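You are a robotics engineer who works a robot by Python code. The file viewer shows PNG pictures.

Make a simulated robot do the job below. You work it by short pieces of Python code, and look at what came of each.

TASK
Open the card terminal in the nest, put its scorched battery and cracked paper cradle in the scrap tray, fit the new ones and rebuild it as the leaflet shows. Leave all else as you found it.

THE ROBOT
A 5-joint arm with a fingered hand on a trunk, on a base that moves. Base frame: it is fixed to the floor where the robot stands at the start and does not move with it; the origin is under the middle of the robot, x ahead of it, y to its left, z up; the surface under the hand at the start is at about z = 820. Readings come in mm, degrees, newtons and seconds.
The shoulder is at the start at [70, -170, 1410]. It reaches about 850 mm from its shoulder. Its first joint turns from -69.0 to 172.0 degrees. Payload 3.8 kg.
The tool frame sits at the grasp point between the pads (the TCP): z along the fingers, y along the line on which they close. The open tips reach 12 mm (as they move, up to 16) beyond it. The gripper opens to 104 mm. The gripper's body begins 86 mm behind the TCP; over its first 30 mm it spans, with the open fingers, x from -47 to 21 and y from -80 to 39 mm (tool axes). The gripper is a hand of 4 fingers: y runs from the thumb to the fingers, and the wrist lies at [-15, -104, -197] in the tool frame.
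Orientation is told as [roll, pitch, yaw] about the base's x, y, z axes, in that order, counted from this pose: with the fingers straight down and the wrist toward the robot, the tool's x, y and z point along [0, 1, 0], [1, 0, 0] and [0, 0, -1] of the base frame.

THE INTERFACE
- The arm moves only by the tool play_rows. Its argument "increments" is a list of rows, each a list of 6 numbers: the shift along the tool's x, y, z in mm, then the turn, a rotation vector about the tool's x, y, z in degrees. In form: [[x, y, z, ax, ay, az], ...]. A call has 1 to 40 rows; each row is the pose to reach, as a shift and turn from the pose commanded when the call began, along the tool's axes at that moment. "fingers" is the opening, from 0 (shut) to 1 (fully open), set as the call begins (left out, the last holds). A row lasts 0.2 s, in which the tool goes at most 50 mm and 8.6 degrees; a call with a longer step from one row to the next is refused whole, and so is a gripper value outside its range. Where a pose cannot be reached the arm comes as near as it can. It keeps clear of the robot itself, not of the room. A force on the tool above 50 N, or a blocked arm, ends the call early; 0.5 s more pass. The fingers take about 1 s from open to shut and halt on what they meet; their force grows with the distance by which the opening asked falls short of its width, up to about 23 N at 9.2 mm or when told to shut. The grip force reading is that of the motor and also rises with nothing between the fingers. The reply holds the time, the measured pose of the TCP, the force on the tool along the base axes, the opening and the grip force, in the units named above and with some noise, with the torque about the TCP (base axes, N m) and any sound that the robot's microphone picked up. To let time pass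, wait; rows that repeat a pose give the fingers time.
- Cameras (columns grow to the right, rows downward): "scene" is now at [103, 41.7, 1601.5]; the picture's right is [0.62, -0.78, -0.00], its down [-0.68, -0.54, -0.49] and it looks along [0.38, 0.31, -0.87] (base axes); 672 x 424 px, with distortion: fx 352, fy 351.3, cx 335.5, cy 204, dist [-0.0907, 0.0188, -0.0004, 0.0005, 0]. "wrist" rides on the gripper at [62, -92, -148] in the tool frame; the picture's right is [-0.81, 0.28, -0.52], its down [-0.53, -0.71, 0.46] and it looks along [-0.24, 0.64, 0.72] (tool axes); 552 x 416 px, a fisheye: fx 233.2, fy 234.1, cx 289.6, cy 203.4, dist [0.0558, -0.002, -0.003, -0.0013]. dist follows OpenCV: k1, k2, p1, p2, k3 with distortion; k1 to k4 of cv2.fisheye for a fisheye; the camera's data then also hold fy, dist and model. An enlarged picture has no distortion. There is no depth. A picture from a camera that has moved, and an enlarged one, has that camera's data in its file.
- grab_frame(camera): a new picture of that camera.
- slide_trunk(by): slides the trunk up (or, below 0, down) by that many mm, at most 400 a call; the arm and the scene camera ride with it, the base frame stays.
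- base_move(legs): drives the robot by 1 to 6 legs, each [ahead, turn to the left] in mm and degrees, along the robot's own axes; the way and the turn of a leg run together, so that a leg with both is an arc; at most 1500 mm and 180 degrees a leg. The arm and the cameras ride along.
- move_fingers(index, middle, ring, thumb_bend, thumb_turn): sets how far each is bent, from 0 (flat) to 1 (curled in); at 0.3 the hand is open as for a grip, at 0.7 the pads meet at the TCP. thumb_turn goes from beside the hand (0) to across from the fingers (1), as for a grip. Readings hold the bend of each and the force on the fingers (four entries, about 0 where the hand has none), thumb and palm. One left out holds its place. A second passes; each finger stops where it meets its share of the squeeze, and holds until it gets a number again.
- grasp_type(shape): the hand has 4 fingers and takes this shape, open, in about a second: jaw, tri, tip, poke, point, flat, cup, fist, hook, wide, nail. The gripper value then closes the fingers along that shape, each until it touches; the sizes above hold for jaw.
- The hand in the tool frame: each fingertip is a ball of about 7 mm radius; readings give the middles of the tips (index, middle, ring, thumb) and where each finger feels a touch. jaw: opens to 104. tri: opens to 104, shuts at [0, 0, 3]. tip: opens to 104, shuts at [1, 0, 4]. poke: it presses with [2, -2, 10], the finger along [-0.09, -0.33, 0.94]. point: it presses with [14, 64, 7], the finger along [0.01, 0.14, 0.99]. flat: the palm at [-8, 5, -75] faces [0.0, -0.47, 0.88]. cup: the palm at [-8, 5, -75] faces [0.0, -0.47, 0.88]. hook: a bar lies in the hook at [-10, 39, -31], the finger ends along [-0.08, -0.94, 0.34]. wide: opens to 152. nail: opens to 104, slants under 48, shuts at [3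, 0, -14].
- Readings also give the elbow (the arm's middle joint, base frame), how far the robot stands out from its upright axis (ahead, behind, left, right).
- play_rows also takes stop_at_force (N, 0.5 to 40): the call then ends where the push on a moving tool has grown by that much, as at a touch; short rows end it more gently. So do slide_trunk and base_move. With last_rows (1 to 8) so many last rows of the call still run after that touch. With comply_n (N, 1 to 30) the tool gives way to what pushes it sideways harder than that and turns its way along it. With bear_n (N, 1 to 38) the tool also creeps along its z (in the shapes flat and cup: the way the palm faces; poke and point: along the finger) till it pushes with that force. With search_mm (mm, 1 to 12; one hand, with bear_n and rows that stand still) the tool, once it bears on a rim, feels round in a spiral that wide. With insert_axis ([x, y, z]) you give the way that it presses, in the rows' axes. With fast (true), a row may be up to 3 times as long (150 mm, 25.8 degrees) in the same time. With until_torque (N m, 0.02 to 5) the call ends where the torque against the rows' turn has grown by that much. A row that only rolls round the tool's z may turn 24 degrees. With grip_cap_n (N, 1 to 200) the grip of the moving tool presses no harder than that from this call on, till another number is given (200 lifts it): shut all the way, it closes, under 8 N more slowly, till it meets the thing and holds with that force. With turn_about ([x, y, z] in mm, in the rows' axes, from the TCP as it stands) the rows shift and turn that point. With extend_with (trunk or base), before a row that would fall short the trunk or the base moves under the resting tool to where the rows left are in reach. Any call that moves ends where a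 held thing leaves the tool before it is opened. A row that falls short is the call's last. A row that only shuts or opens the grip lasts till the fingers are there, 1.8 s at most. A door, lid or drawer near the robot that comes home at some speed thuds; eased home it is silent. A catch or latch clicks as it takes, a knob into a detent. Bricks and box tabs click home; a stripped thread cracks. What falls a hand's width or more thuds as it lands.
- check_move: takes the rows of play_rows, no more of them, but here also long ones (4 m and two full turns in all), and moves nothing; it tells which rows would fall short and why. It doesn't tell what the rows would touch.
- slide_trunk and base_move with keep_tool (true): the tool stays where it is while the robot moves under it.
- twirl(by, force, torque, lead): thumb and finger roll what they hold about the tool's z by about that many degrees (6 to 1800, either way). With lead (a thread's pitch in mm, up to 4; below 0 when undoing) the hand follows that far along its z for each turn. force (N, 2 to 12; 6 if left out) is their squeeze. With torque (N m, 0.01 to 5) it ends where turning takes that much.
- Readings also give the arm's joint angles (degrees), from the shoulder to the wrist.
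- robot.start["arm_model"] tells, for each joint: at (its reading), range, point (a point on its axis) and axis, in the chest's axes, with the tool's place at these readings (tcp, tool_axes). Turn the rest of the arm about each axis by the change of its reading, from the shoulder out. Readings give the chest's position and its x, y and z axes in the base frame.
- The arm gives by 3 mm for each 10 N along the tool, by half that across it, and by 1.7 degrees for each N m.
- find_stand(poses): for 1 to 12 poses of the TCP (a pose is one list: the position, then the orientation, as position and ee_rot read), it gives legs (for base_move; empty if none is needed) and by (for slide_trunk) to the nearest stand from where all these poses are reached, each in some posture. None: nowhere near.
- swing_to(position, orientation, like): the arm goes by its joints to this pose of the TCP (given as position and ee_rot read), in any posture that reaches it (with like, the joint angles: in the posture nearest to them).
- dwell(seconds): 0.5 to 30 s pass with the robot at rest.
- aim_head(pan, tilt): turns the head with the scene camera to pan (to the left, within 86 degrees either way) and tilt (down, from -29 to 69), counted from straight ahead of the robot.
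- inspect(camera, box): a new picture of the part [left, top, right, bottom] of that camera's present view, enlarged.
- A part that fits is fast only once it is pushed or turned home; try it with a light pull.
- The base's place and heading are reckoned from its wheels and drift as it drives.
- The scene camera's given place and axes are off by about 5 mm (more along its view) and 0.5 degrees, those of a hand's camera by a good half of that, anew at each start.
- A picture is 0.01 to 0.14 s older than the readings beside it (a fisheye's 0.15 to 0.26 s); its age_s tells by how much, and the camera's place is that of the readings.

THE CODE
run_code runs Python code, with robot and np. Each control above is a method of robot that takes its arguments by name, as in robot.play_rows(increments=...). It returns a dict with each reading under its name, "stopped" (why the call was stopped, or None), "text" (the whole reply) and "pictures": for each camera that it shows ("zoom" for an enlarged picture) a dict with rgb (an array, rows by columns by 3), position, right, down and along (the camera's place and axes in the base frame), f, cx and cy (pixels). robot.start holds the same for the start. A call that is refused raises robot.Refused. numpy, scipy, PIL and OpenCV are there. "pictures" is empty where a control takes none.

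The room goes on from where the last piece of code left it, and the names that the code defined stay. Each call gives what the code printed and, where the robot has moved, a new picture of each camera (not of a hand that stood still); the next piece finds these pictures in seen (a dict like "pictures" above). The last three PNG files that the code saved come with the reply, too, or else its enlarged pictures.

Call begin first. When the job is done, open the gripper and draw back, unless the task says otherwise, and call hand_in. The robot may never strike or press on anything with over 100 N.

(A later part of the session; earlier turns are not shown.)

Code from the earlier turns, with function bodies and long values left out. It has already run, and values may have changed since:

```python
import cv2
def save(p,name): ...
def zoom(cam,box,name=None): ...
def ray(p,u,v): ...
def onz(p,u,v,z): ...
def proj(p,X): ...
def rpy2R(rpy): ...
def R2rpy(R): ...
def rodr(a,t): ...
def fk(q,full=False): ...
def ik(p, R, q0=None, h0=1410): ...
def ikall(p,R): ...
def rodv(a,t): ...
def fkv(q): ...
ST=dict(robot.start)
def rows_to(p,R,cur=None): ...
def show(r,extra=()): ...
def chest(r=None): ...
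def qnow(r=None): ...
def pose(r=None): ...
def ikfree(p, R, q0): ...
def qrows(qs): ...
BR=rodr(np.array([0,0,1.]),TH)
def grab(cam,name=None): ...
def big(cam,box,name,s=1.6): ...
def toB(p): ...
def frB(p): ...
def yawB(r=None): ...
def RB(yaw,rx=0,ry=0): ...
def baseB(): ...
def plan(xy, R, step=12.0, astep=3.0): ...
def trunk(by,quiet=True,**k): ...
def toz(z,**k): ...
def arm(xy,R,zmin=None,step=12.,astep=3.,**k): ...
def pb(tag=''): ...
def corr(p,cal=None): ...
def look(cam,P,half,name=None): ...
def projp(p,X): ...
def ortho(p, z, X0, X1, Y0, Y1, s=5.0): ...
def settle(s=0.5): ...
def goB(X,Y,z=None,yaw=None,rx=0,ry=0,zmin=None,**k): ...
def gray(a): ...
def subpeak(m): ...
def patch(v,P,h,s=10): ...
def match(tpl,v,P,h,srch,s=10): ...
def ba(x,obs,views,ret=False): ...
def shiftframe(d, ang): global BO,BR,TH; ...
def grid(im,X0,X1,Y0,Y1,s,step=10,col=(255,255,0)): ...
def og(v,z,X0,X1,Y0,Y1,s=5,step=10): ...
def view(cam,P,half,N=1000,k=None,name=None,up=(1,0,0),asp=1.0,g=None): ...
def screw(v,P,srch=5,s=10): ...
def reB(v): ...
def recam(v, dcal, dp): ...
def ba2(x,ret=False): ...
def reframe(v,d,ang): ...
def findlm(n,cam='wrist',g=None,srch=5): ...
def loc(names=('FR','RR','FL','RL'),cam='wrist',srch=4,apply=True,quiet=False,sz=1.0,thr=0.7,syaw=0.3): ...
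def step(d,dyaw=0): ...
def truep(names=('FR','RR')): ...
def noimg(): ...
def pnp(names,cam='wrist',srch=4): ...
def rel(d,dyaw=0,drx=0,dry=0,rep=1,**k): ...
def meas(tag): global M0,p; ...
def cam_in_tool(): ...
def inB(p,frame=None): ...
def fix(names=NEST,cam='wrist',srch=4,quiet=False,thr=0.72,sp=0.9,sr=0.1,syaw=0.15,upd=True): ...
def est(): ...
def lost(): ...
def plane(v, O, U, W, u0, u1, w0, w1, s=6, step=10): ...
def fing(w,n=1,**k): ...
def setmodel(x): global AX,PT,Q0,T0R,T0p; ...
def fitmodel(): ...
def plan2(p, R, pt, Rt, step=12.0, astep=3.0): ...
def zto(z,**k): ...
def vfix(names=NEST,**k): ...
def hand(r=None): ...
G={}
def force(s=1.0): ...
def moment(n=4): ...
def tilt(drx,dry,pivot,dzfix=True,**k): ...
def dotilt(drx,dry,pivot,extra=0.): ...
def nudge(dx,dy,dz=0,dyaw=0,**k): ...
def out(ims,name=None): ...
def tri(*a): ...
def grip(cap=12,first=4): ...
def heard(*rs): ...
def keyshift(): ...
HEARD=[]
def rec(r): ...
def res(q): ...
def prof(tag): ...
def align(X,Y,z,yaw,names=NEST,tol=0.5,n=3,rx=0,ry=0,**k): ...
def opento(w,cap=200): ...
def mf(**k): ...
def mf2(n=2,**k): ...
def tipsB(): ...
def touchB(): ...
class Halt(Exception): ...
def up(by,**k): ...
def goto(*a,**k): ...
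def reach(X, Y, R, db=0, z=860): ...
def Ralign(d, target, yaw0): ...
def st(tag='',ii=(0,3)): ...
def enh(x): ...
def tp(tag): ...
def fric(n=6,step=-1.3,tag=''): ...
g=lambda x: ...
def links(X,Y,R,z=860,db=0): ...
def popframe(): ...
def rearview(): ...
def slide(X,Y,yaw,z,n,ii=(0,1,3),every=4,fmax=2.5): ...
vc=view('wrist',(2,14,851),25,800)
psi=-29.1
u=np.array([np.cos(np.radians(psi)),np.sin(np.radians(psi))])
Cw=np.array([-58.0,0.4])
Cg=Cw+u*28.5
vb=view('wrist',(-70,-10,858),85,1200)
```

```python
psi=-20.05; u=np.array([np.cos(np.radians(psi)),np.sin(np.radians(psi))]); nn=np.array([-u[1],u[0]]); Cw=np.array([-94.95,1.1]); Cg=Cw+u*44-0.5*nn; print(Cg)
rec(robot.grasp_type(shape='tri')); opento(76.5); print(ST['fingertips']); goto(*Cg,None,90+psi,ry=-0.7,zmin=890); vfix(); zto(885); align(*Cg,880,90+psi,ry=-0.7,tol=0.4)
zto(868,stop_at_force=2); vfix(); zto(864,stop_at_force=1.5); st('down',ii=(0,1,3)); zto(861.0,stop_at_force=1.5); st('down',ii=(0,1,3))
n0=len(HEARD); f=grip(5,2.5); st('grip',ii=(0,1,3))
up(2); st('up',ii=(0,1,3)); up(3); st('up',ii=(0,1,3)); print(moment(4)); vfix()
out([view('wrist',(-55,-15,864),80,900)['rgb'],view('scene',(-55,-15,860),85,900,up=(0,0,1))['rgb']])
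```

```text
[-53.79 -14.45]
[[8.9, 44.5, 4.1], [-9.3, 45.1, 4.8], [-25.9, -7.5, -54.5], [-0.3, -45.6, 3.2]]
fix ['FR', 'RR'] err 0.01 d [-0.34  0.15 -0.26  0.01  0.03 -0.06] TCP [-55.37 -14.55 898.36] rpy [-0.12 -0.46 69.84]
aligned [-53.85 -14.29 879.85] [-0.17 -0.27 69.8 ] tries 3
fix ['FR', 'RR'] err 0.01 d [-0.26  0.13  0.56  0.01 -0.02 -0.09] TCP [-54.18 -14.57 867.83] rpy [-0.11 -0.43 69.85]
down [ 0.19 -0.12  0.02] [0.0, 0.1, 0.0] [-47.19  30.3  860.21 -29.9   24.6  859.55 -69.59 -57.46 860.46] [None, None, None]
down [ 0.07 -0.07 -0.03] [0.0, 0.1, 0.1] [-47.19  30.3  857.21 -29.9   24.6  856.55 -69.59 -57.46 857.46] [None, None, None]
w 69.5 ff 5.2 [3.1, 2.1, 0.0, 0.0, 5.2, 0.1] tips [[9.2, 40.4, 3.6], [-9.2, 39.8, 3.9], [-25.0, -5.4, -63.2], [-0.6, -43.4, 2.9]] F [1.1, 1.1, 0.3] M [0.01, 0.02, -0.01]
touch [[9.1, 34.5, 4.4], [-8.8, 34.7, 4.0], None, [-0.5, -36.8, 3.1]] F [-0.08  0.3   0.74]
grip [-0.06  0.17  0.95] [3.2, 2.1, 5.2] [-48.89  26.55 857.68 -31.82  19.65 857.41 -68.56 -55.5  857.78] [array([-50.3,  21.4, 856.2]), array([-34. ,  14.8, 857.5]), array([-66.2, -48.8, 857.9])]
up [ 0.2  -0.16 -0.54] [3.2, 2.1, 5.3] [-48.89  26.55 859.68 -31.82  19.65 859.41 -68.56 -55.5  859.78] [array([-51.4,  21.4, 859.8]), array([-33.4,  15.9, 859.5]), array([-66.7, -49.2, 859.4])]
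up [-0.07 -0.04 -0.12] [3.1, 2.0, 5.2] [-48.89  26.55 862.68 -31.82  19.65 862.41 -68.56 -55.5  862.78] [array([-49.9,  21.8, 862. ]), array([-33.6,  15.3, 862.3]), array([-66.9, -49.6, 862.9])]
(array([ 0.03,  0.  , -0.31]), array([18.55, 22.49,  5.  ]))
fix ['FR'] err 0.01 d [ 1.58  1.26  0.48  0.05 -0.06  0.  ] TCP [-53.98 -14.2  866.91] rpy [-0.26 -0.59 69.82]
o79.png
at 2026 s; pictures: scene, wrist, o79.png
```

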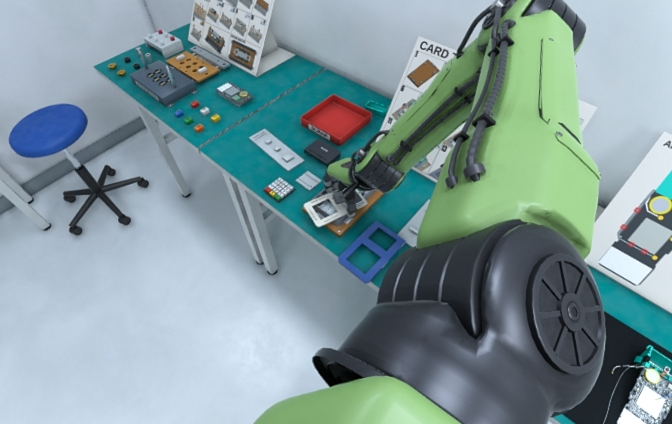

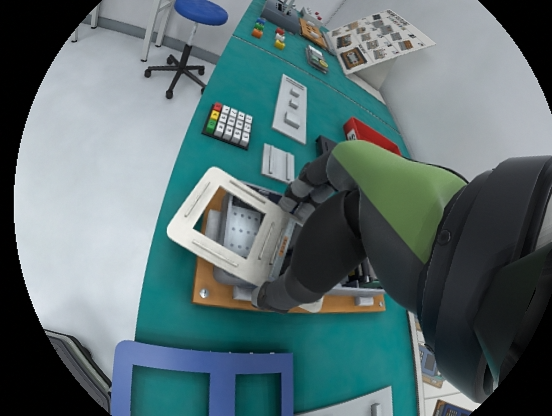

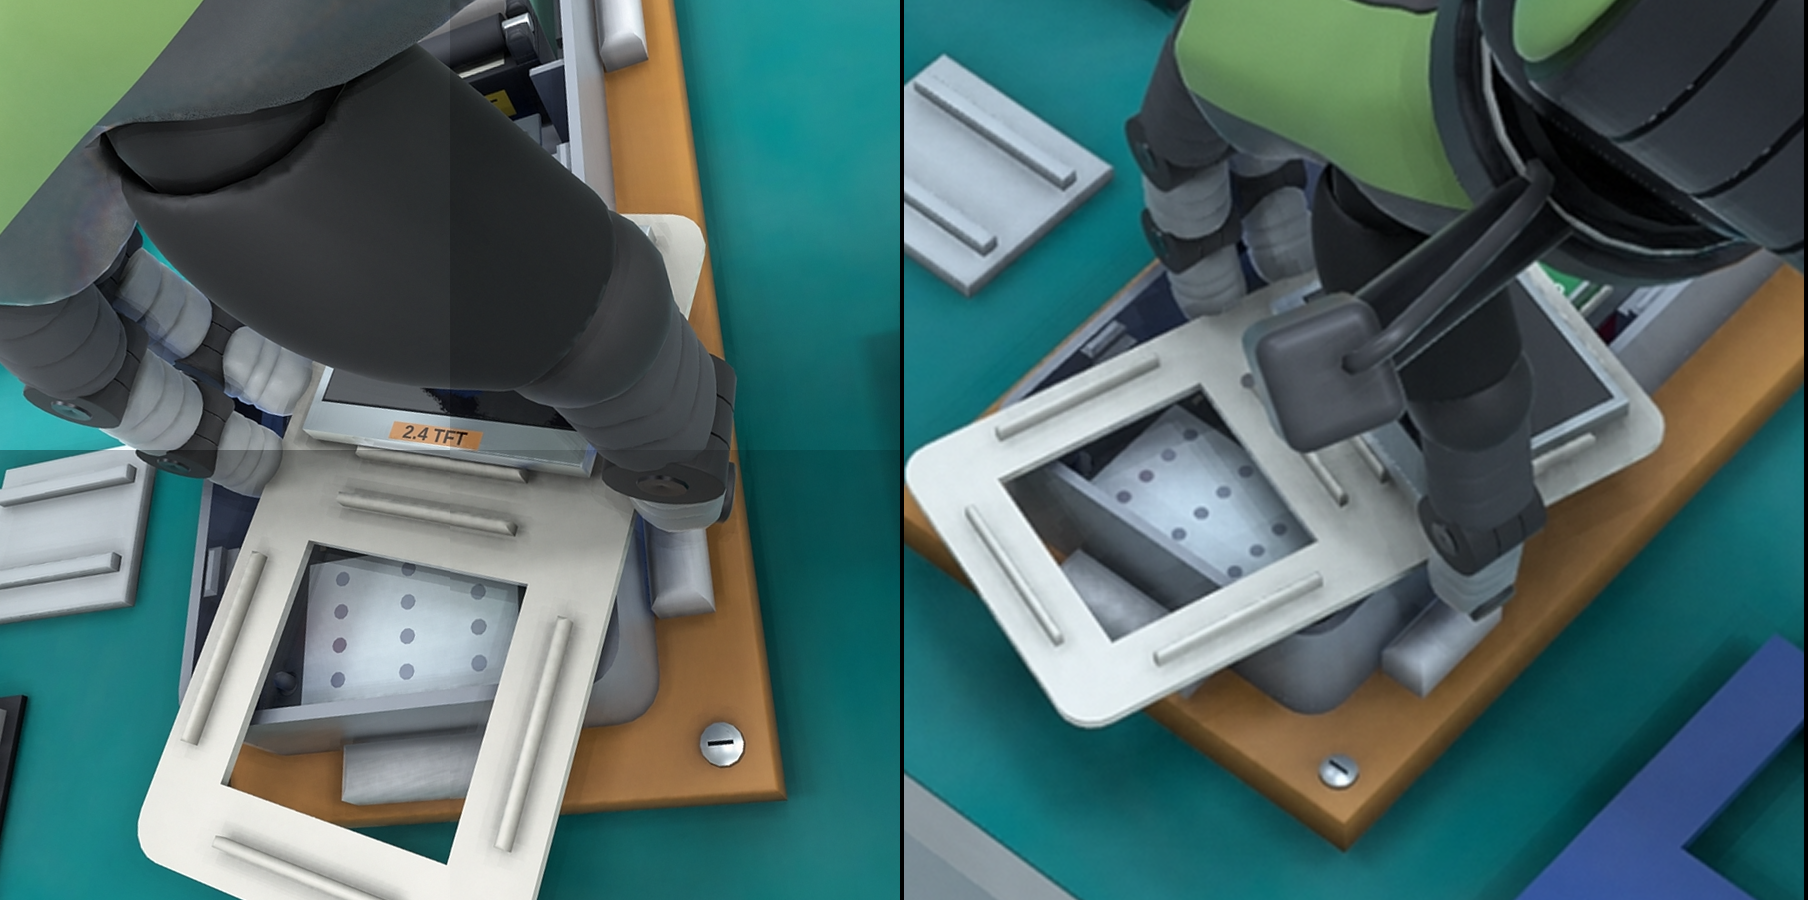

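```python
def toolview(Pt,half=25,N=500):
    # a view of a point given in the tool frame
    p,R=est(); return view('wrist',p+R@np.array(Pt,float),half,N,up=tuple(R@[-1,0,0]))
def shift(a,b):
    ga,gb=[cv2.cvtColor(x['rgb'],cv2.COLOR_RGB2GRAY).astype(np.float32) for x in (a,b)]
    n=ga.shape[0]; t=ga[n//2-60:n//2+60,n//2-60:n//2+60]; r=cv2.matchTemplate(gb,t,cv2.TM_CCOEFF_NORMED); _,s,_,l=cv2.minMaxLoc(r); return np.array(l)-(n//2-60),round(s,2)
pts=[(22,22,1.5),(22,-22,1.5),(66,-22,1.5)]
A_=[toolview(q,12,300) for q in pts]; settle(10); B_=[toolview(q,12,300) for q in pts]
print([shift(a,b) for a,b in zip(A_,B_)],'px; 12.5 px/mm'); st(ii=(0,1,3))
out([x['rgb'] for x in A_+B_])
```

```text
[(array([0, 0]), 1.0), (array([0, 0]), 1.0), (array([0, 0]), 1.0)] px; 12.5 px/mm
 [-0.04 -0.02 -0.53] [3.1, 2.0, 5.2] [-48.65  26.93 863.68 -31.58  20.02 863.46 -68.37 -55.11 863.57] [array([-50.3,  22.4, 863.1]), array([-33. ,  16.4, 862.7]), array([-67.1, -48.1, 863.5])]
o80.png
at 2037 s; pictures: scene, wrist, o80.png
```

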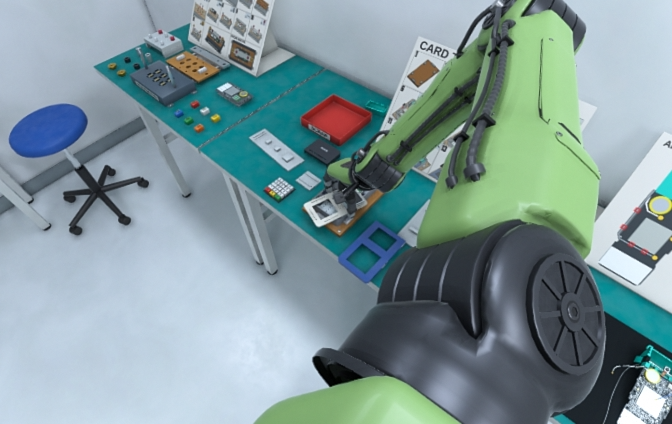

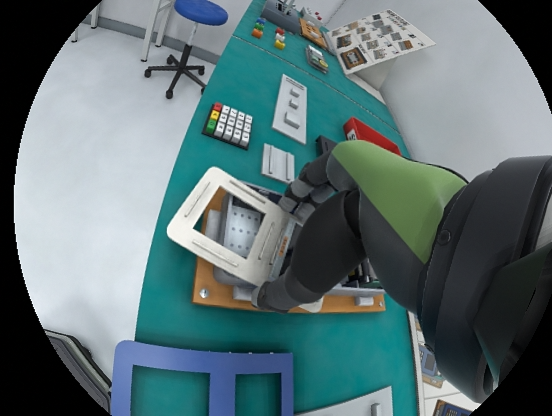

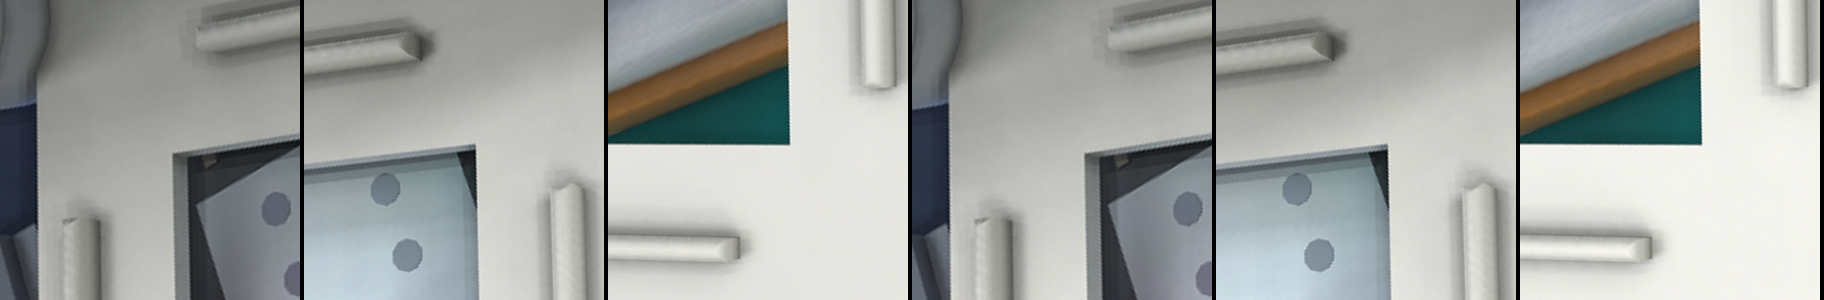

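```python
zto(876); goto(-45,-40,None,90,ry=-0.7,zmin=874,step=6,astep=1.5); zto(876)
for X_,Y_ in ((-15,-100),(15,-160),(40,-215),(60,-268)):
    goto(X_,Y_,None,90,ry=-0.7,zmin=868,step=7); zto(868)
st(ii=(0,1,3)); print(ST['chest position'],toB(ST['position']))
x=vfix(srch=6,sp=1.5,syaw=0.3)
v=view('wrist',(45,-270,834),100,1200)
out([og(v,833.6,-40,125,-350,-190,5.5,10),view('scene',(45,-270,840),130,880,up=(0,0,1))['rgb']])
```

```text
[-0.31  0.24 -0.13] [3.1, 2.0, 5.1] [  50.8  -227.56  864.89   68.3  -226.65  864.1    60.1  -310.66  864.18] [array([  51.2, -232.6,  864.9]), array([  69. , -234.3,  864.7]), array([  59.3, -304.5,  864.4])]
[106.4, -305.2, 1452.7] [  57.3  -269.2   866.56]
fix: nothing found
o81.png
at 2059 s; pictures: scene, wrist, o81.png
```

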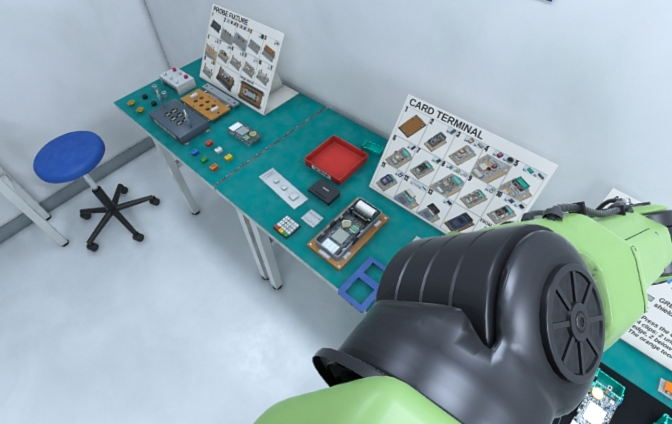

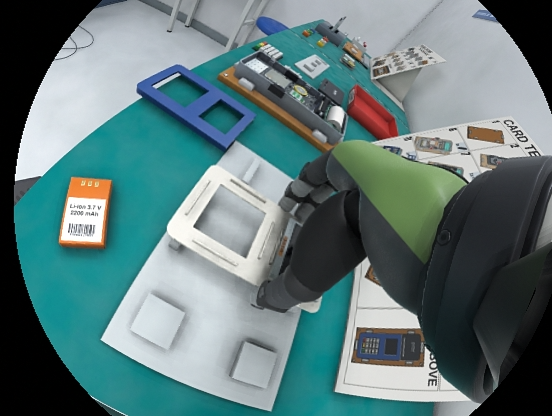

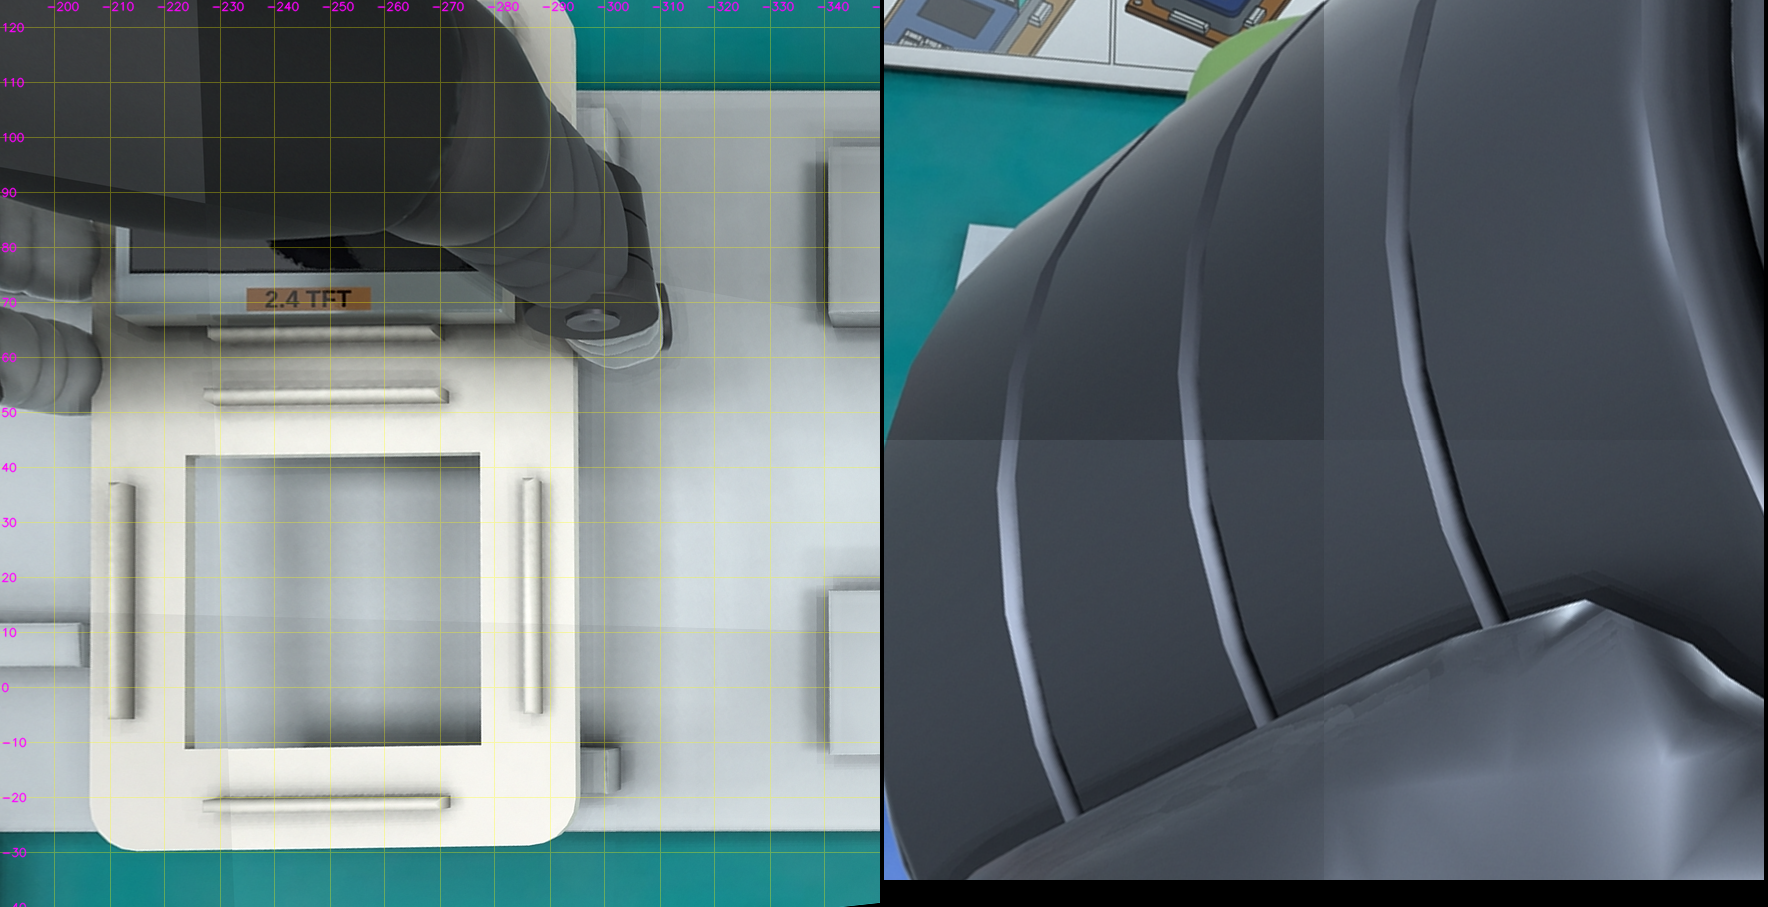

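```python
lost(); nudge(2.6,0); zto(842); r=up(-8,stop_at_force=1.5); print(r['stopped'],toB(ST['position'])); st(ii=(0,1,3))
f=force(); 
if f[2]>1.5: up(0.6)
opento(86); st(ii=(0,1,3)); G['frame_rest']=(toB(ST['position']),BR.T@pose()[1]); print(G['frame_rest'][0]); up(35); settle()
v=view('wrist',(45,-270,834),100,1200)
out([og(v,836.1,-40,125,-350,-190,5.5,10)])
```

```text
t 2062.8 pos [628.3, -66.2, 836.6] rot [0.2, -0.5, 98.5] F [0.4, -0.5, 1.2] w 68.9 h 1421.6 q [-51.3, 55.0, 64.9, 23.0, 57.3] stop the force on the tool changed by as much as was asked; the commanded pose is now the measured one
the force on the tool changed by as much as was asked; the commanded pose is now the measured one [  61.46 -267.8   837.66]
 [-0.1  -0.11  0.86] [3.2, 2.1, 5.4] [  51.88 -227.39  834.7    69.98 -227.52  834.76   61.19 -310.91  834.51] [array([  52.5, -232.7,  833.4]), array([  69.7, -232.4,  833.8]), array([  60.8, -304.8,  834.9])]
 [-0.13 -0.19  0.21] [0.0, 0.0, 0.0] [  52.11 -217.71  833.31   70.51 -217.53  833.98   60.8  -319.33  834.11] [None, None, None]
[  61.16 -267.76  837.76]
o82.png
at 2069 s; pictures: scene, wrist, o82.png
```

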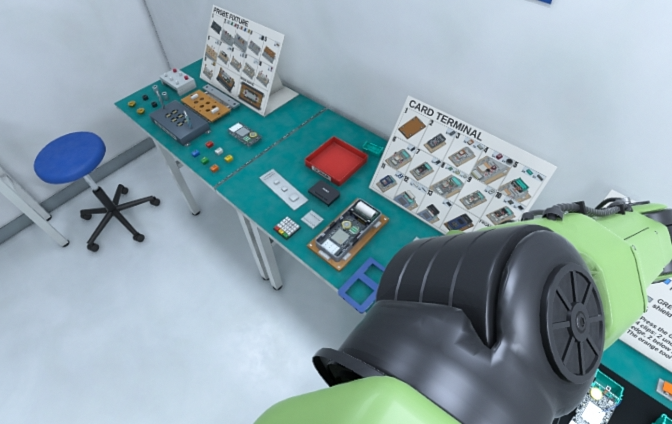

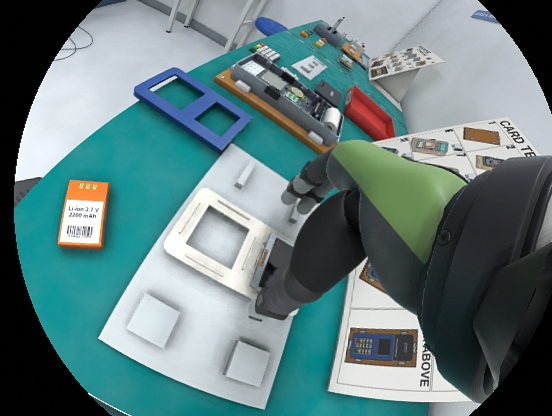

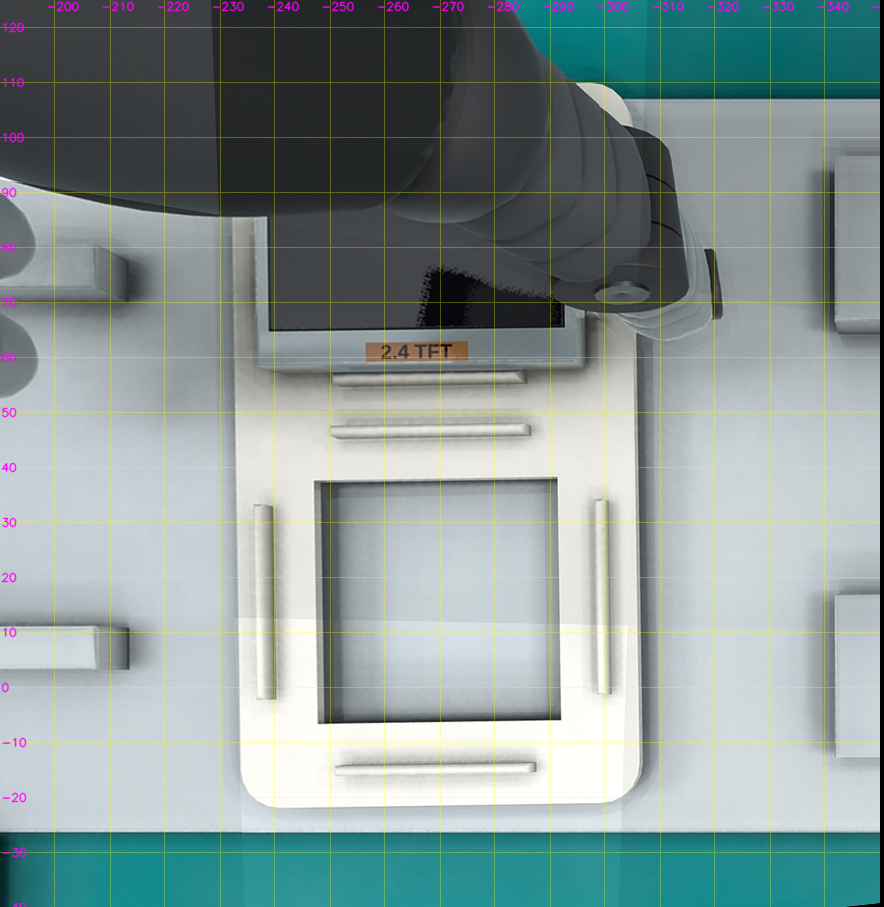

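```python
opento(104); zto(885); goto(75,-100,None,90,zmin=880); zto(900); goto(95,40,None,90,zmin=895); vfix(srch=6,sp=1.5,syaw=0.3); 
va=view('wrist',(-25,0,847),85,1400)
out([og(va,847.1,-105,65,-55,55,9,10)])
goto(10,85,None,90,zmin=895); vfix()
vb=view('wrist',(-25,0,847),85,1400)
out([og(vb,847.1,-105,65,-55,55,9,10)])
BV=[va,vb]
```

```text
fix ['FR', 'RR'] err 0.00 d [ 0.47  0.64 -0.71  0.01 -0.01 -0.02] TCP [ 95.25  40.12 900.13] rpy [-0.22 -0.03 90.11]
o83.png
fix ['FR', 'FL', 'RL'] err 0.04 d [ 0.25 -0.17 -0.77 -0.01  0.07  0.05] TCP [  9.66  84.29 899.72] rpy [ 0.07 -0.18 90.02]
o84.png
at 2091 s; pictures: scene, wrist, o83.png, o84.png
```

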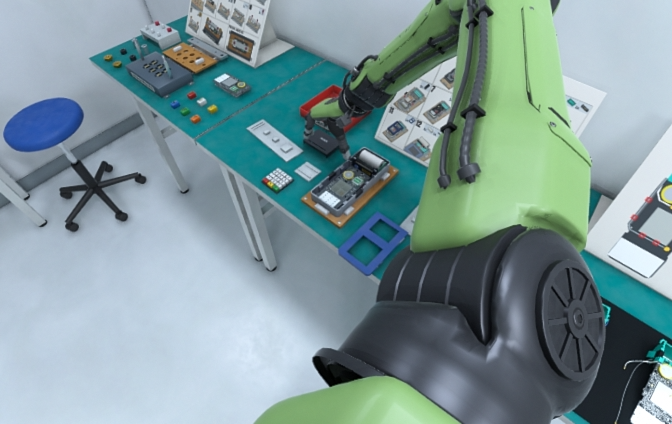

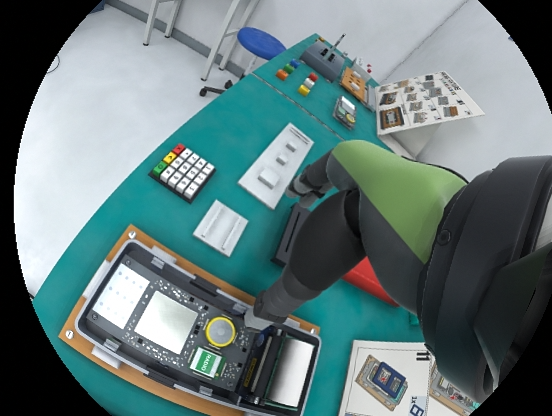

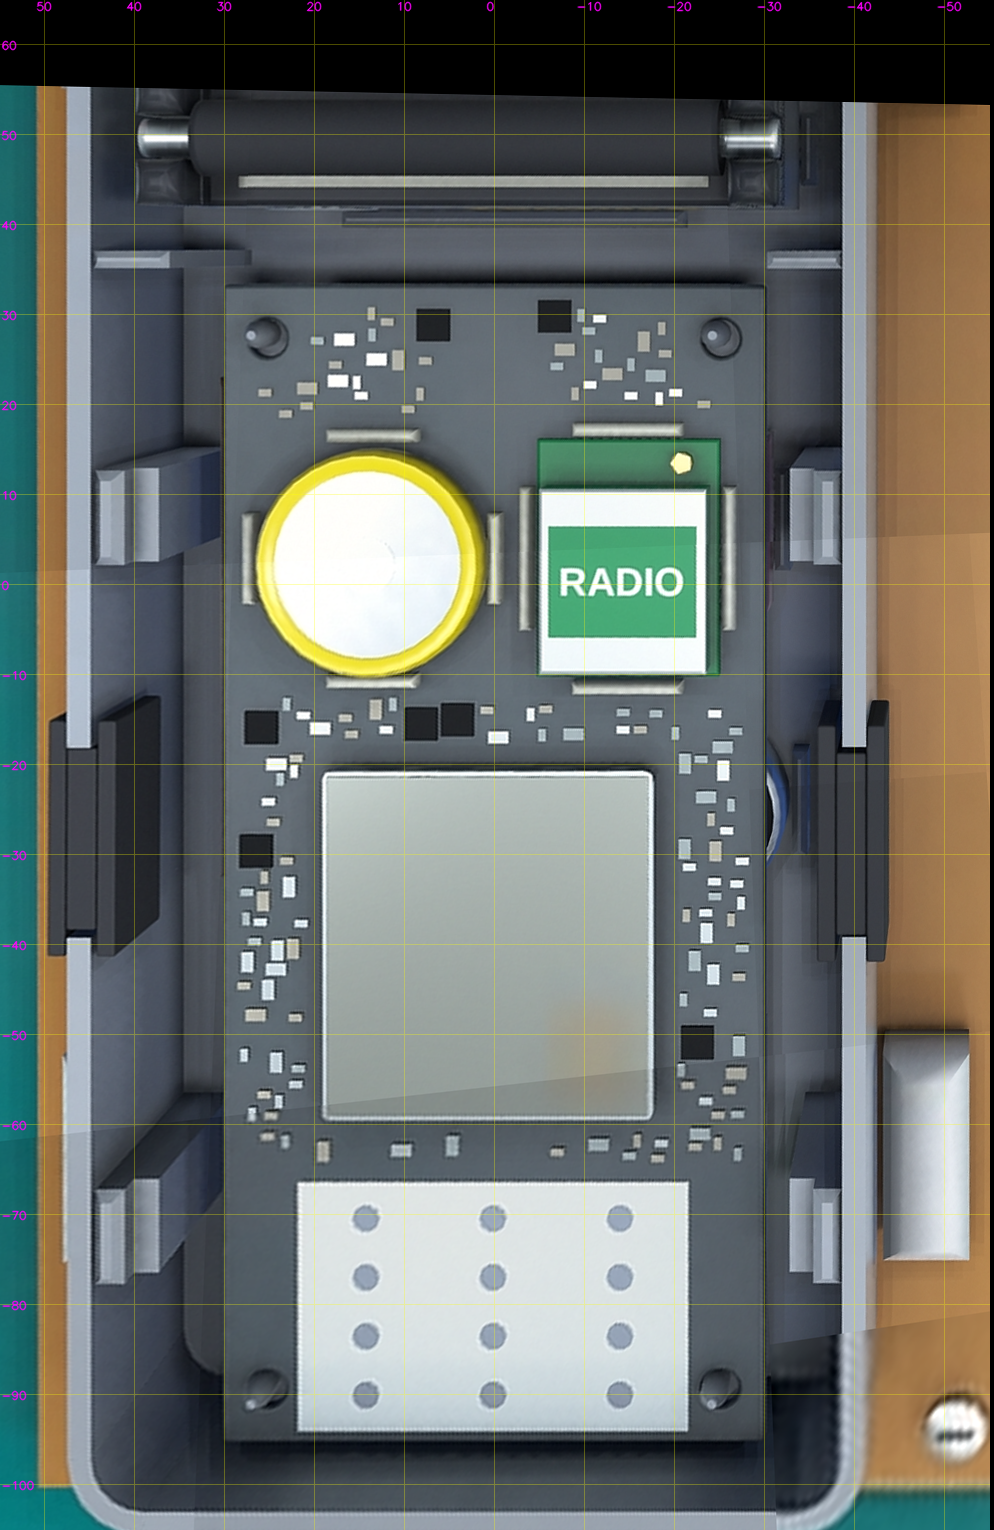

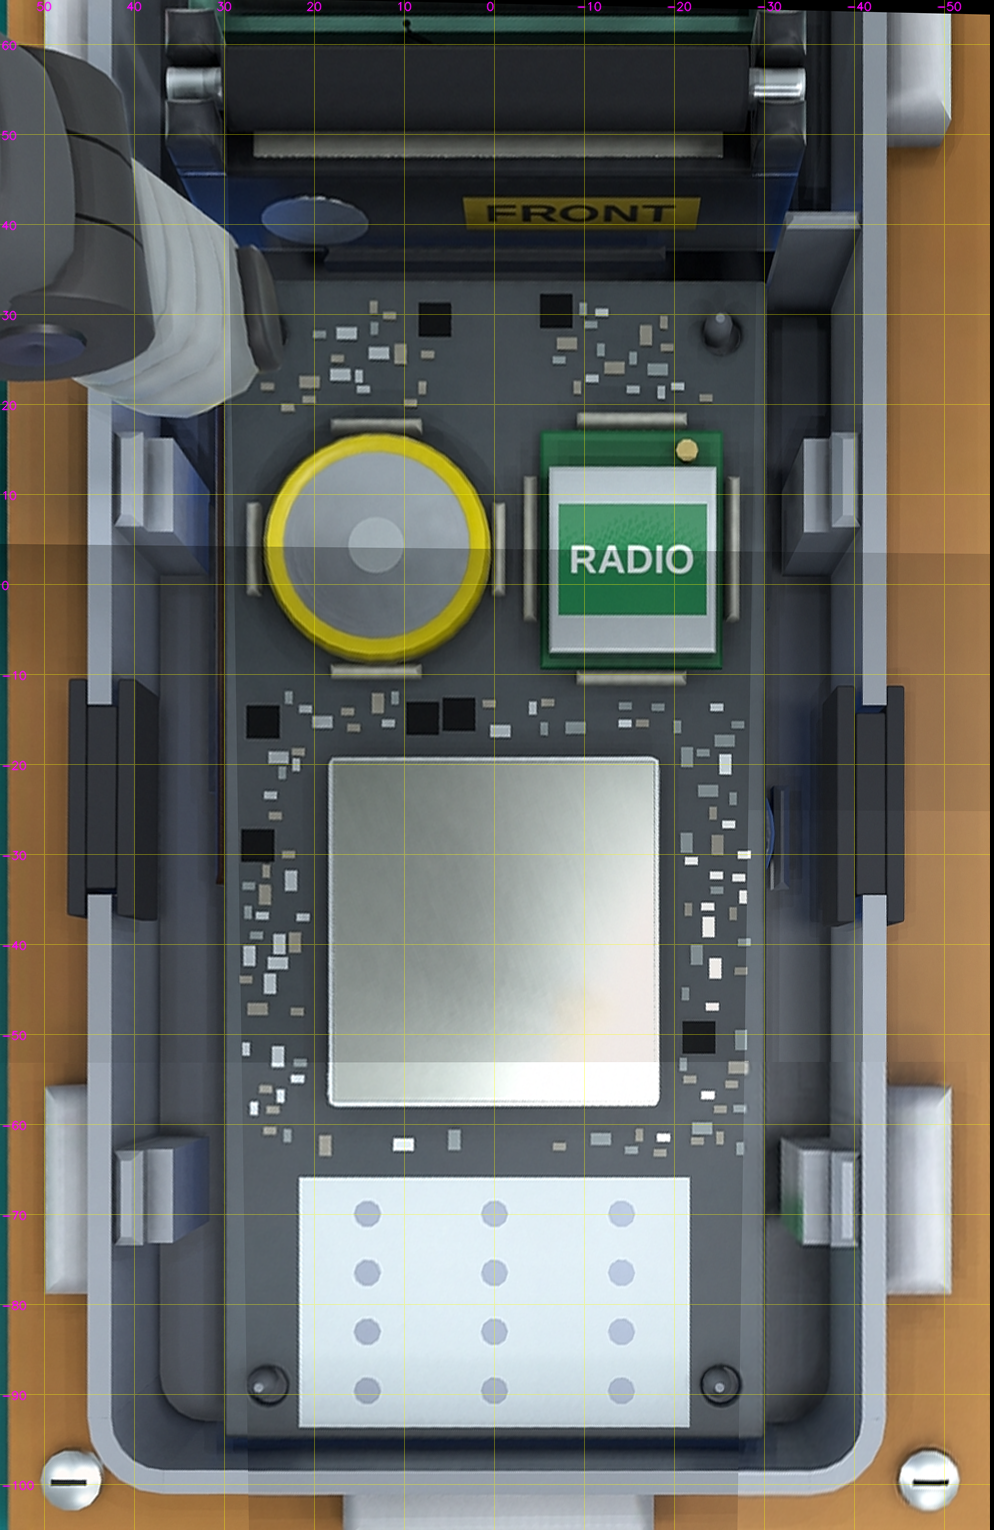

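```python
rec(robot.grasp_type(shape='poke')); settle(); print(ST['fingertips'])
R9=rpy2R([0,0,90]); P=np.array([3,13,852])-R9@[2,-2,10]; print(P)
goto(P[0],P[1],None,90,zmin=890); align(P[0],P[1],880,90); zto(P[2]+4); n0=len(HEARD)
r=up(-8,stop_at_force=4); st(ii=(0,)); print(est()[0])
for i in range(4):
    if len(HEARD)>n0: break
    up(-0.5); f=st(ii=(0,))
    if f[2]>9: break
up(30); print(HEARD[n0:])
zto(915); rec(robot.grasp_type(shape='nail')); 
for w in (60,52,48,44,40,36,30,20,10): opento(w); print(w,ST['width'],ST['fingertips'][0],ST['fingertips'][3],ST['bend'])
opento(40); p,R=est()
out([view('wrist',p+R@[0,0,-18],55,900,up=(0,0,1))['rgb'],view('scene',p+R@[0,0,-18],65,900,up=(0,0,1))['rgb']])
```

```text
[[2.8, -3.0, 2.3], [-9.0, -4.8, -45.3], [-25.6, -7.1, -55.2], [15.4, 14.3, -39.6]]
[  5.  15. 862.]
aligned [  5.25  15.43 879.63] [ 0.16 -0.3  90.06] tries 2
   >> 2102.1 heard: snap
t 2102.1 pos [529.2, 205.5, 859.7] rot [0.2, -0.2, 98.6] F [-1.1, -0.9, 2.8] w 0.1 h 1266.5 q [-53.1, 100.4, 91.1, -2.7, 102.8] stop the force on the tool changed by as much as was asked; the commanded pose is now the measured one
   !! heard: snap
 [ 0.63 -0.56  4.25] [6.3] [  1.26   7.33 858.42] [array([ -0.2,  10.6, 850.7])]
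[  5.25  15.43 858.95]
[(2102.1, 'heard: snap')]
60 60.1 [-0.1, 37.2, -5.0] [0.3, -37.4, -5.8] [0.51, 0.93, 0.95, 0.38, 1.0]
52 52.1 [0.5, 33.3, -10.5] [0.0, -34.5, -11.8] [0.57, 0.93, 0.95, 0.38, 1.0]
48 48.0 [0.8, 31.0, -13.9] [0.0, -32.5, -14.3] [0.59, 0.93, 0.95, 0.38, 1.0]
44 44.7 [1.3, 29.7, -14.1] [1.0, -30.5, -14.7] [0.62, 0.93, 0.95, 0.4, 1.0]
40 40.7 [1.6, 27.2, -14.3] [0.9, -28.2, -16.0] [0.64, 0.93, 0.95, 0.43, 1.0]
36 36.0 [1.9, 25.0, -14.5] [0.6, -25.9, -15.0] [0.67, 0.93, 0.95, 0.47, 1.0]
30 28.6 [2.3, 22.6, -13.1] [2.0, -22.9, -15.2] [0.7, 0.93, 0.95, 0.5, 1.0]
20 20.1 [3.5, 17.2, -14.3] [2.4, -16.9, -15.2] [0.72, 0.93, 0.95, 0.5, 1.0]
10 10.0 [3.9, 13.0, -12.9] [2.7, -13.2, -14.8] [0.74, 0.93, 0.95, 0.5, 1.0]
o85.png
at 2123 s; pictures: scene, wrist, o85.png
```

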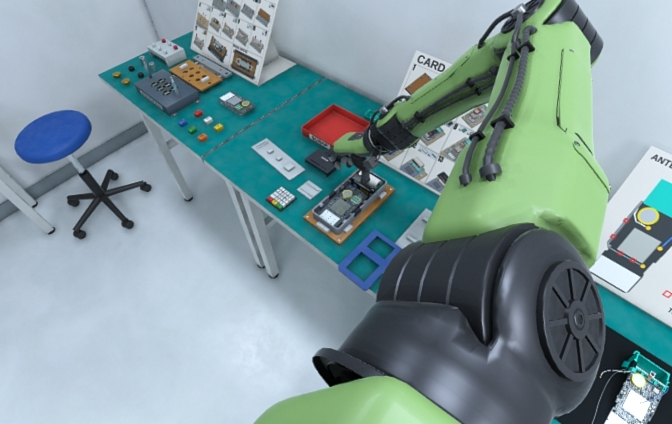

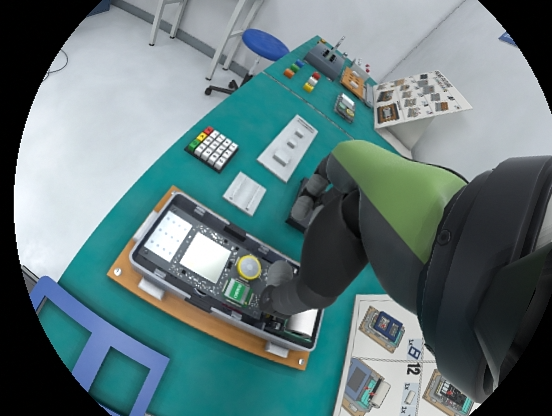

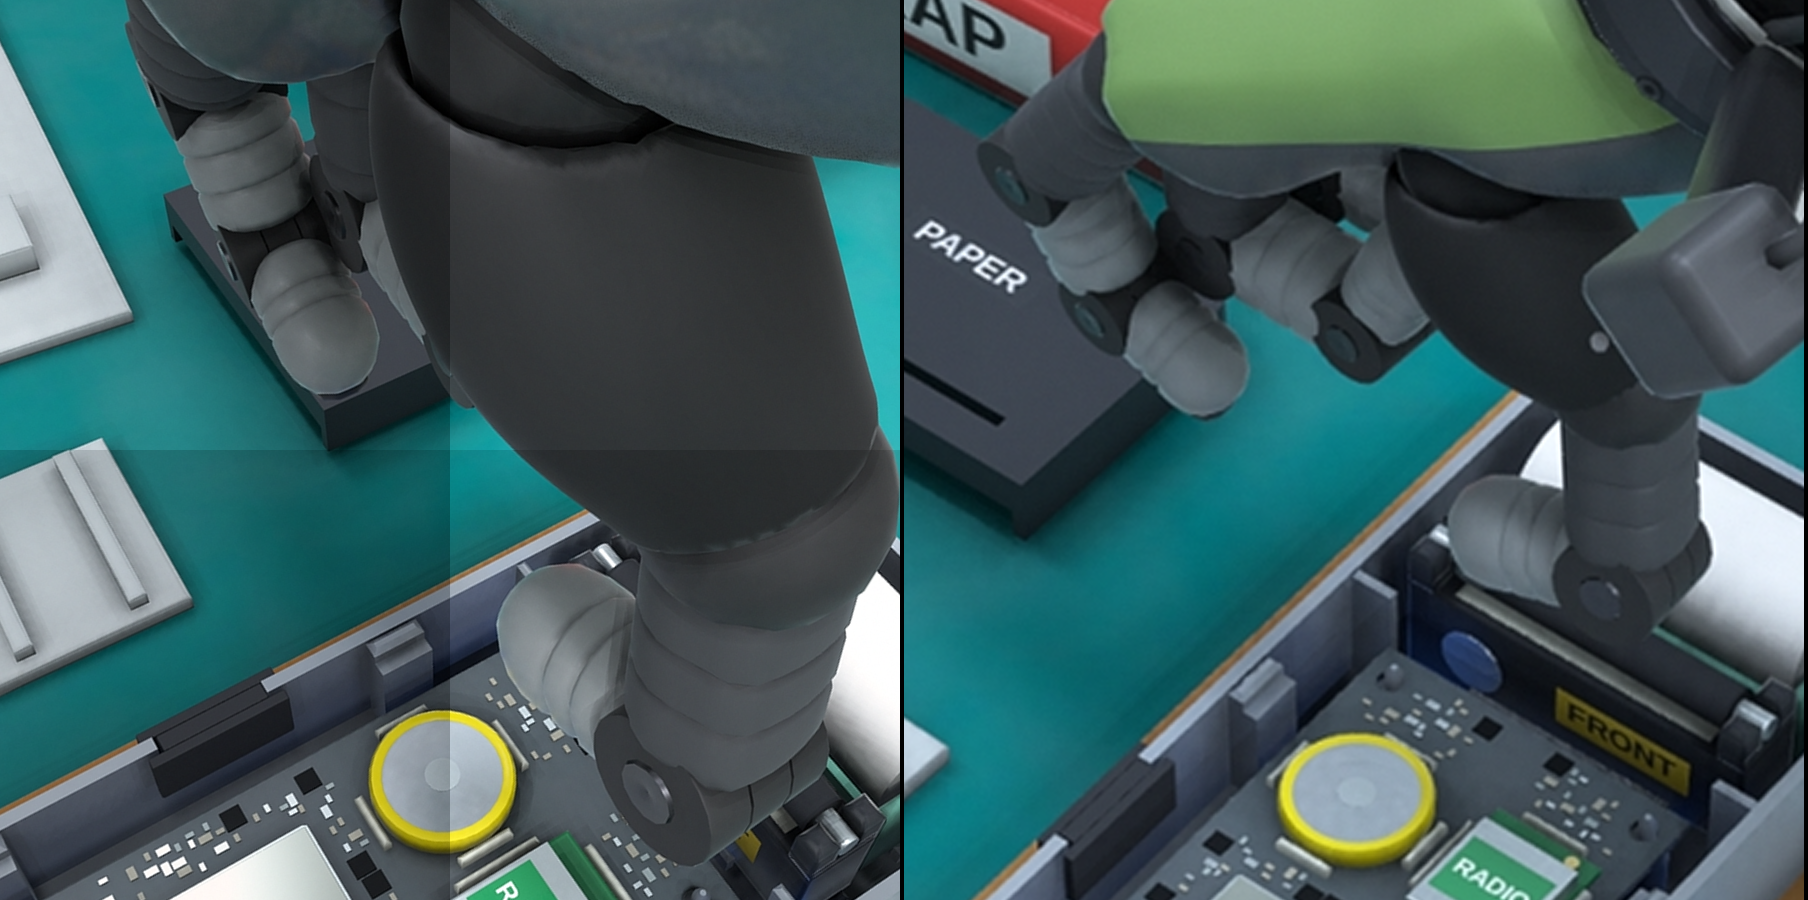

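```python
opento(38); goto(-39,0,None,180,zmin=905); vfix(srch=6,sp=2,syaw=0.5); zto(875); align(-38.8,0.3,868,180,tol=0.4)
print(ST['fingertips'],tipsB())
zto(847,stop_at_force=2); vfix(); st('847')
r=up(-8,stop_at_force=2); st('touch'); vfix(); print(ST['touch'])
out([view('wrist',(-38,0,850),50,900)['rgb'],view('scene',(-38,0,852),55,900,up=(0,0,1))['rgb']])
```

```text
fix ['FR', 'RR'] err 0.00 d [-0.78 -0.09 -0.68 -0.    0.    0.04] TCP [-39.08   0.78 915.33] rpy [  -0.01    0.17 -179.92]
aligned [-39.57   0.22 868.2 ] [  -0.05    0.03 -179.93] tries 3
[[2.4, 26.2, -13.5], [-8.9, -3.6, -46.3], [-25.6, -7.1, -55.2], [2.2, -26.7, -15.6]] [[-65.78  -2.22 881.69]
 [-36.01   9.09 914.51]
 [-32.53  25.78 923.43]
 [-12.88  -1.96 883.82]]
fix ['FR', 'RR'] err 0.01 d [-0.6  -0.57 -0.63 -0.02  0.01  0.09] TCP [-38.97  -0.06 847.4 ] rpy [  -0.08    0.16 -179.95]
847 [ 0.3  -0.2  -0.47] [0.0, 0.0] [-65.2   -2.5  860.83 -12.31  -2.26 863.07] [None, None]
t 2143.6 pos [489.5, 183.4, 841.7] rot [0.1, 0.2, -171.4] F [0.6, -0.4, 2.2] w 38.1 h 1176.1 q [-61.8, 120.4, 68.3, 65.6, 42.8] stop the force on the tool changed by as much as was asked; the commanded pose is now the measured one
touch [ 0.4  -1.15  2.73] [0.0, 3.2] [-65.2   -2.5  854.28 -12.31  -2.26 856.52] [None, array([ -9.3,  -4.9, 849.5])]
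fix ['FR', 'RR'] err 0.01 d [-0.46 -0.22 -0.48 -0.01  0.01  0.03] TCP [-39.28   0.79 843.63] rpy [  -0.07    0.14 -179.99]
[None, None, None, [5.1, -29.6, -8.7]]
o86.png
at 2145 s; pictures: scene, wrist, o86.png
```

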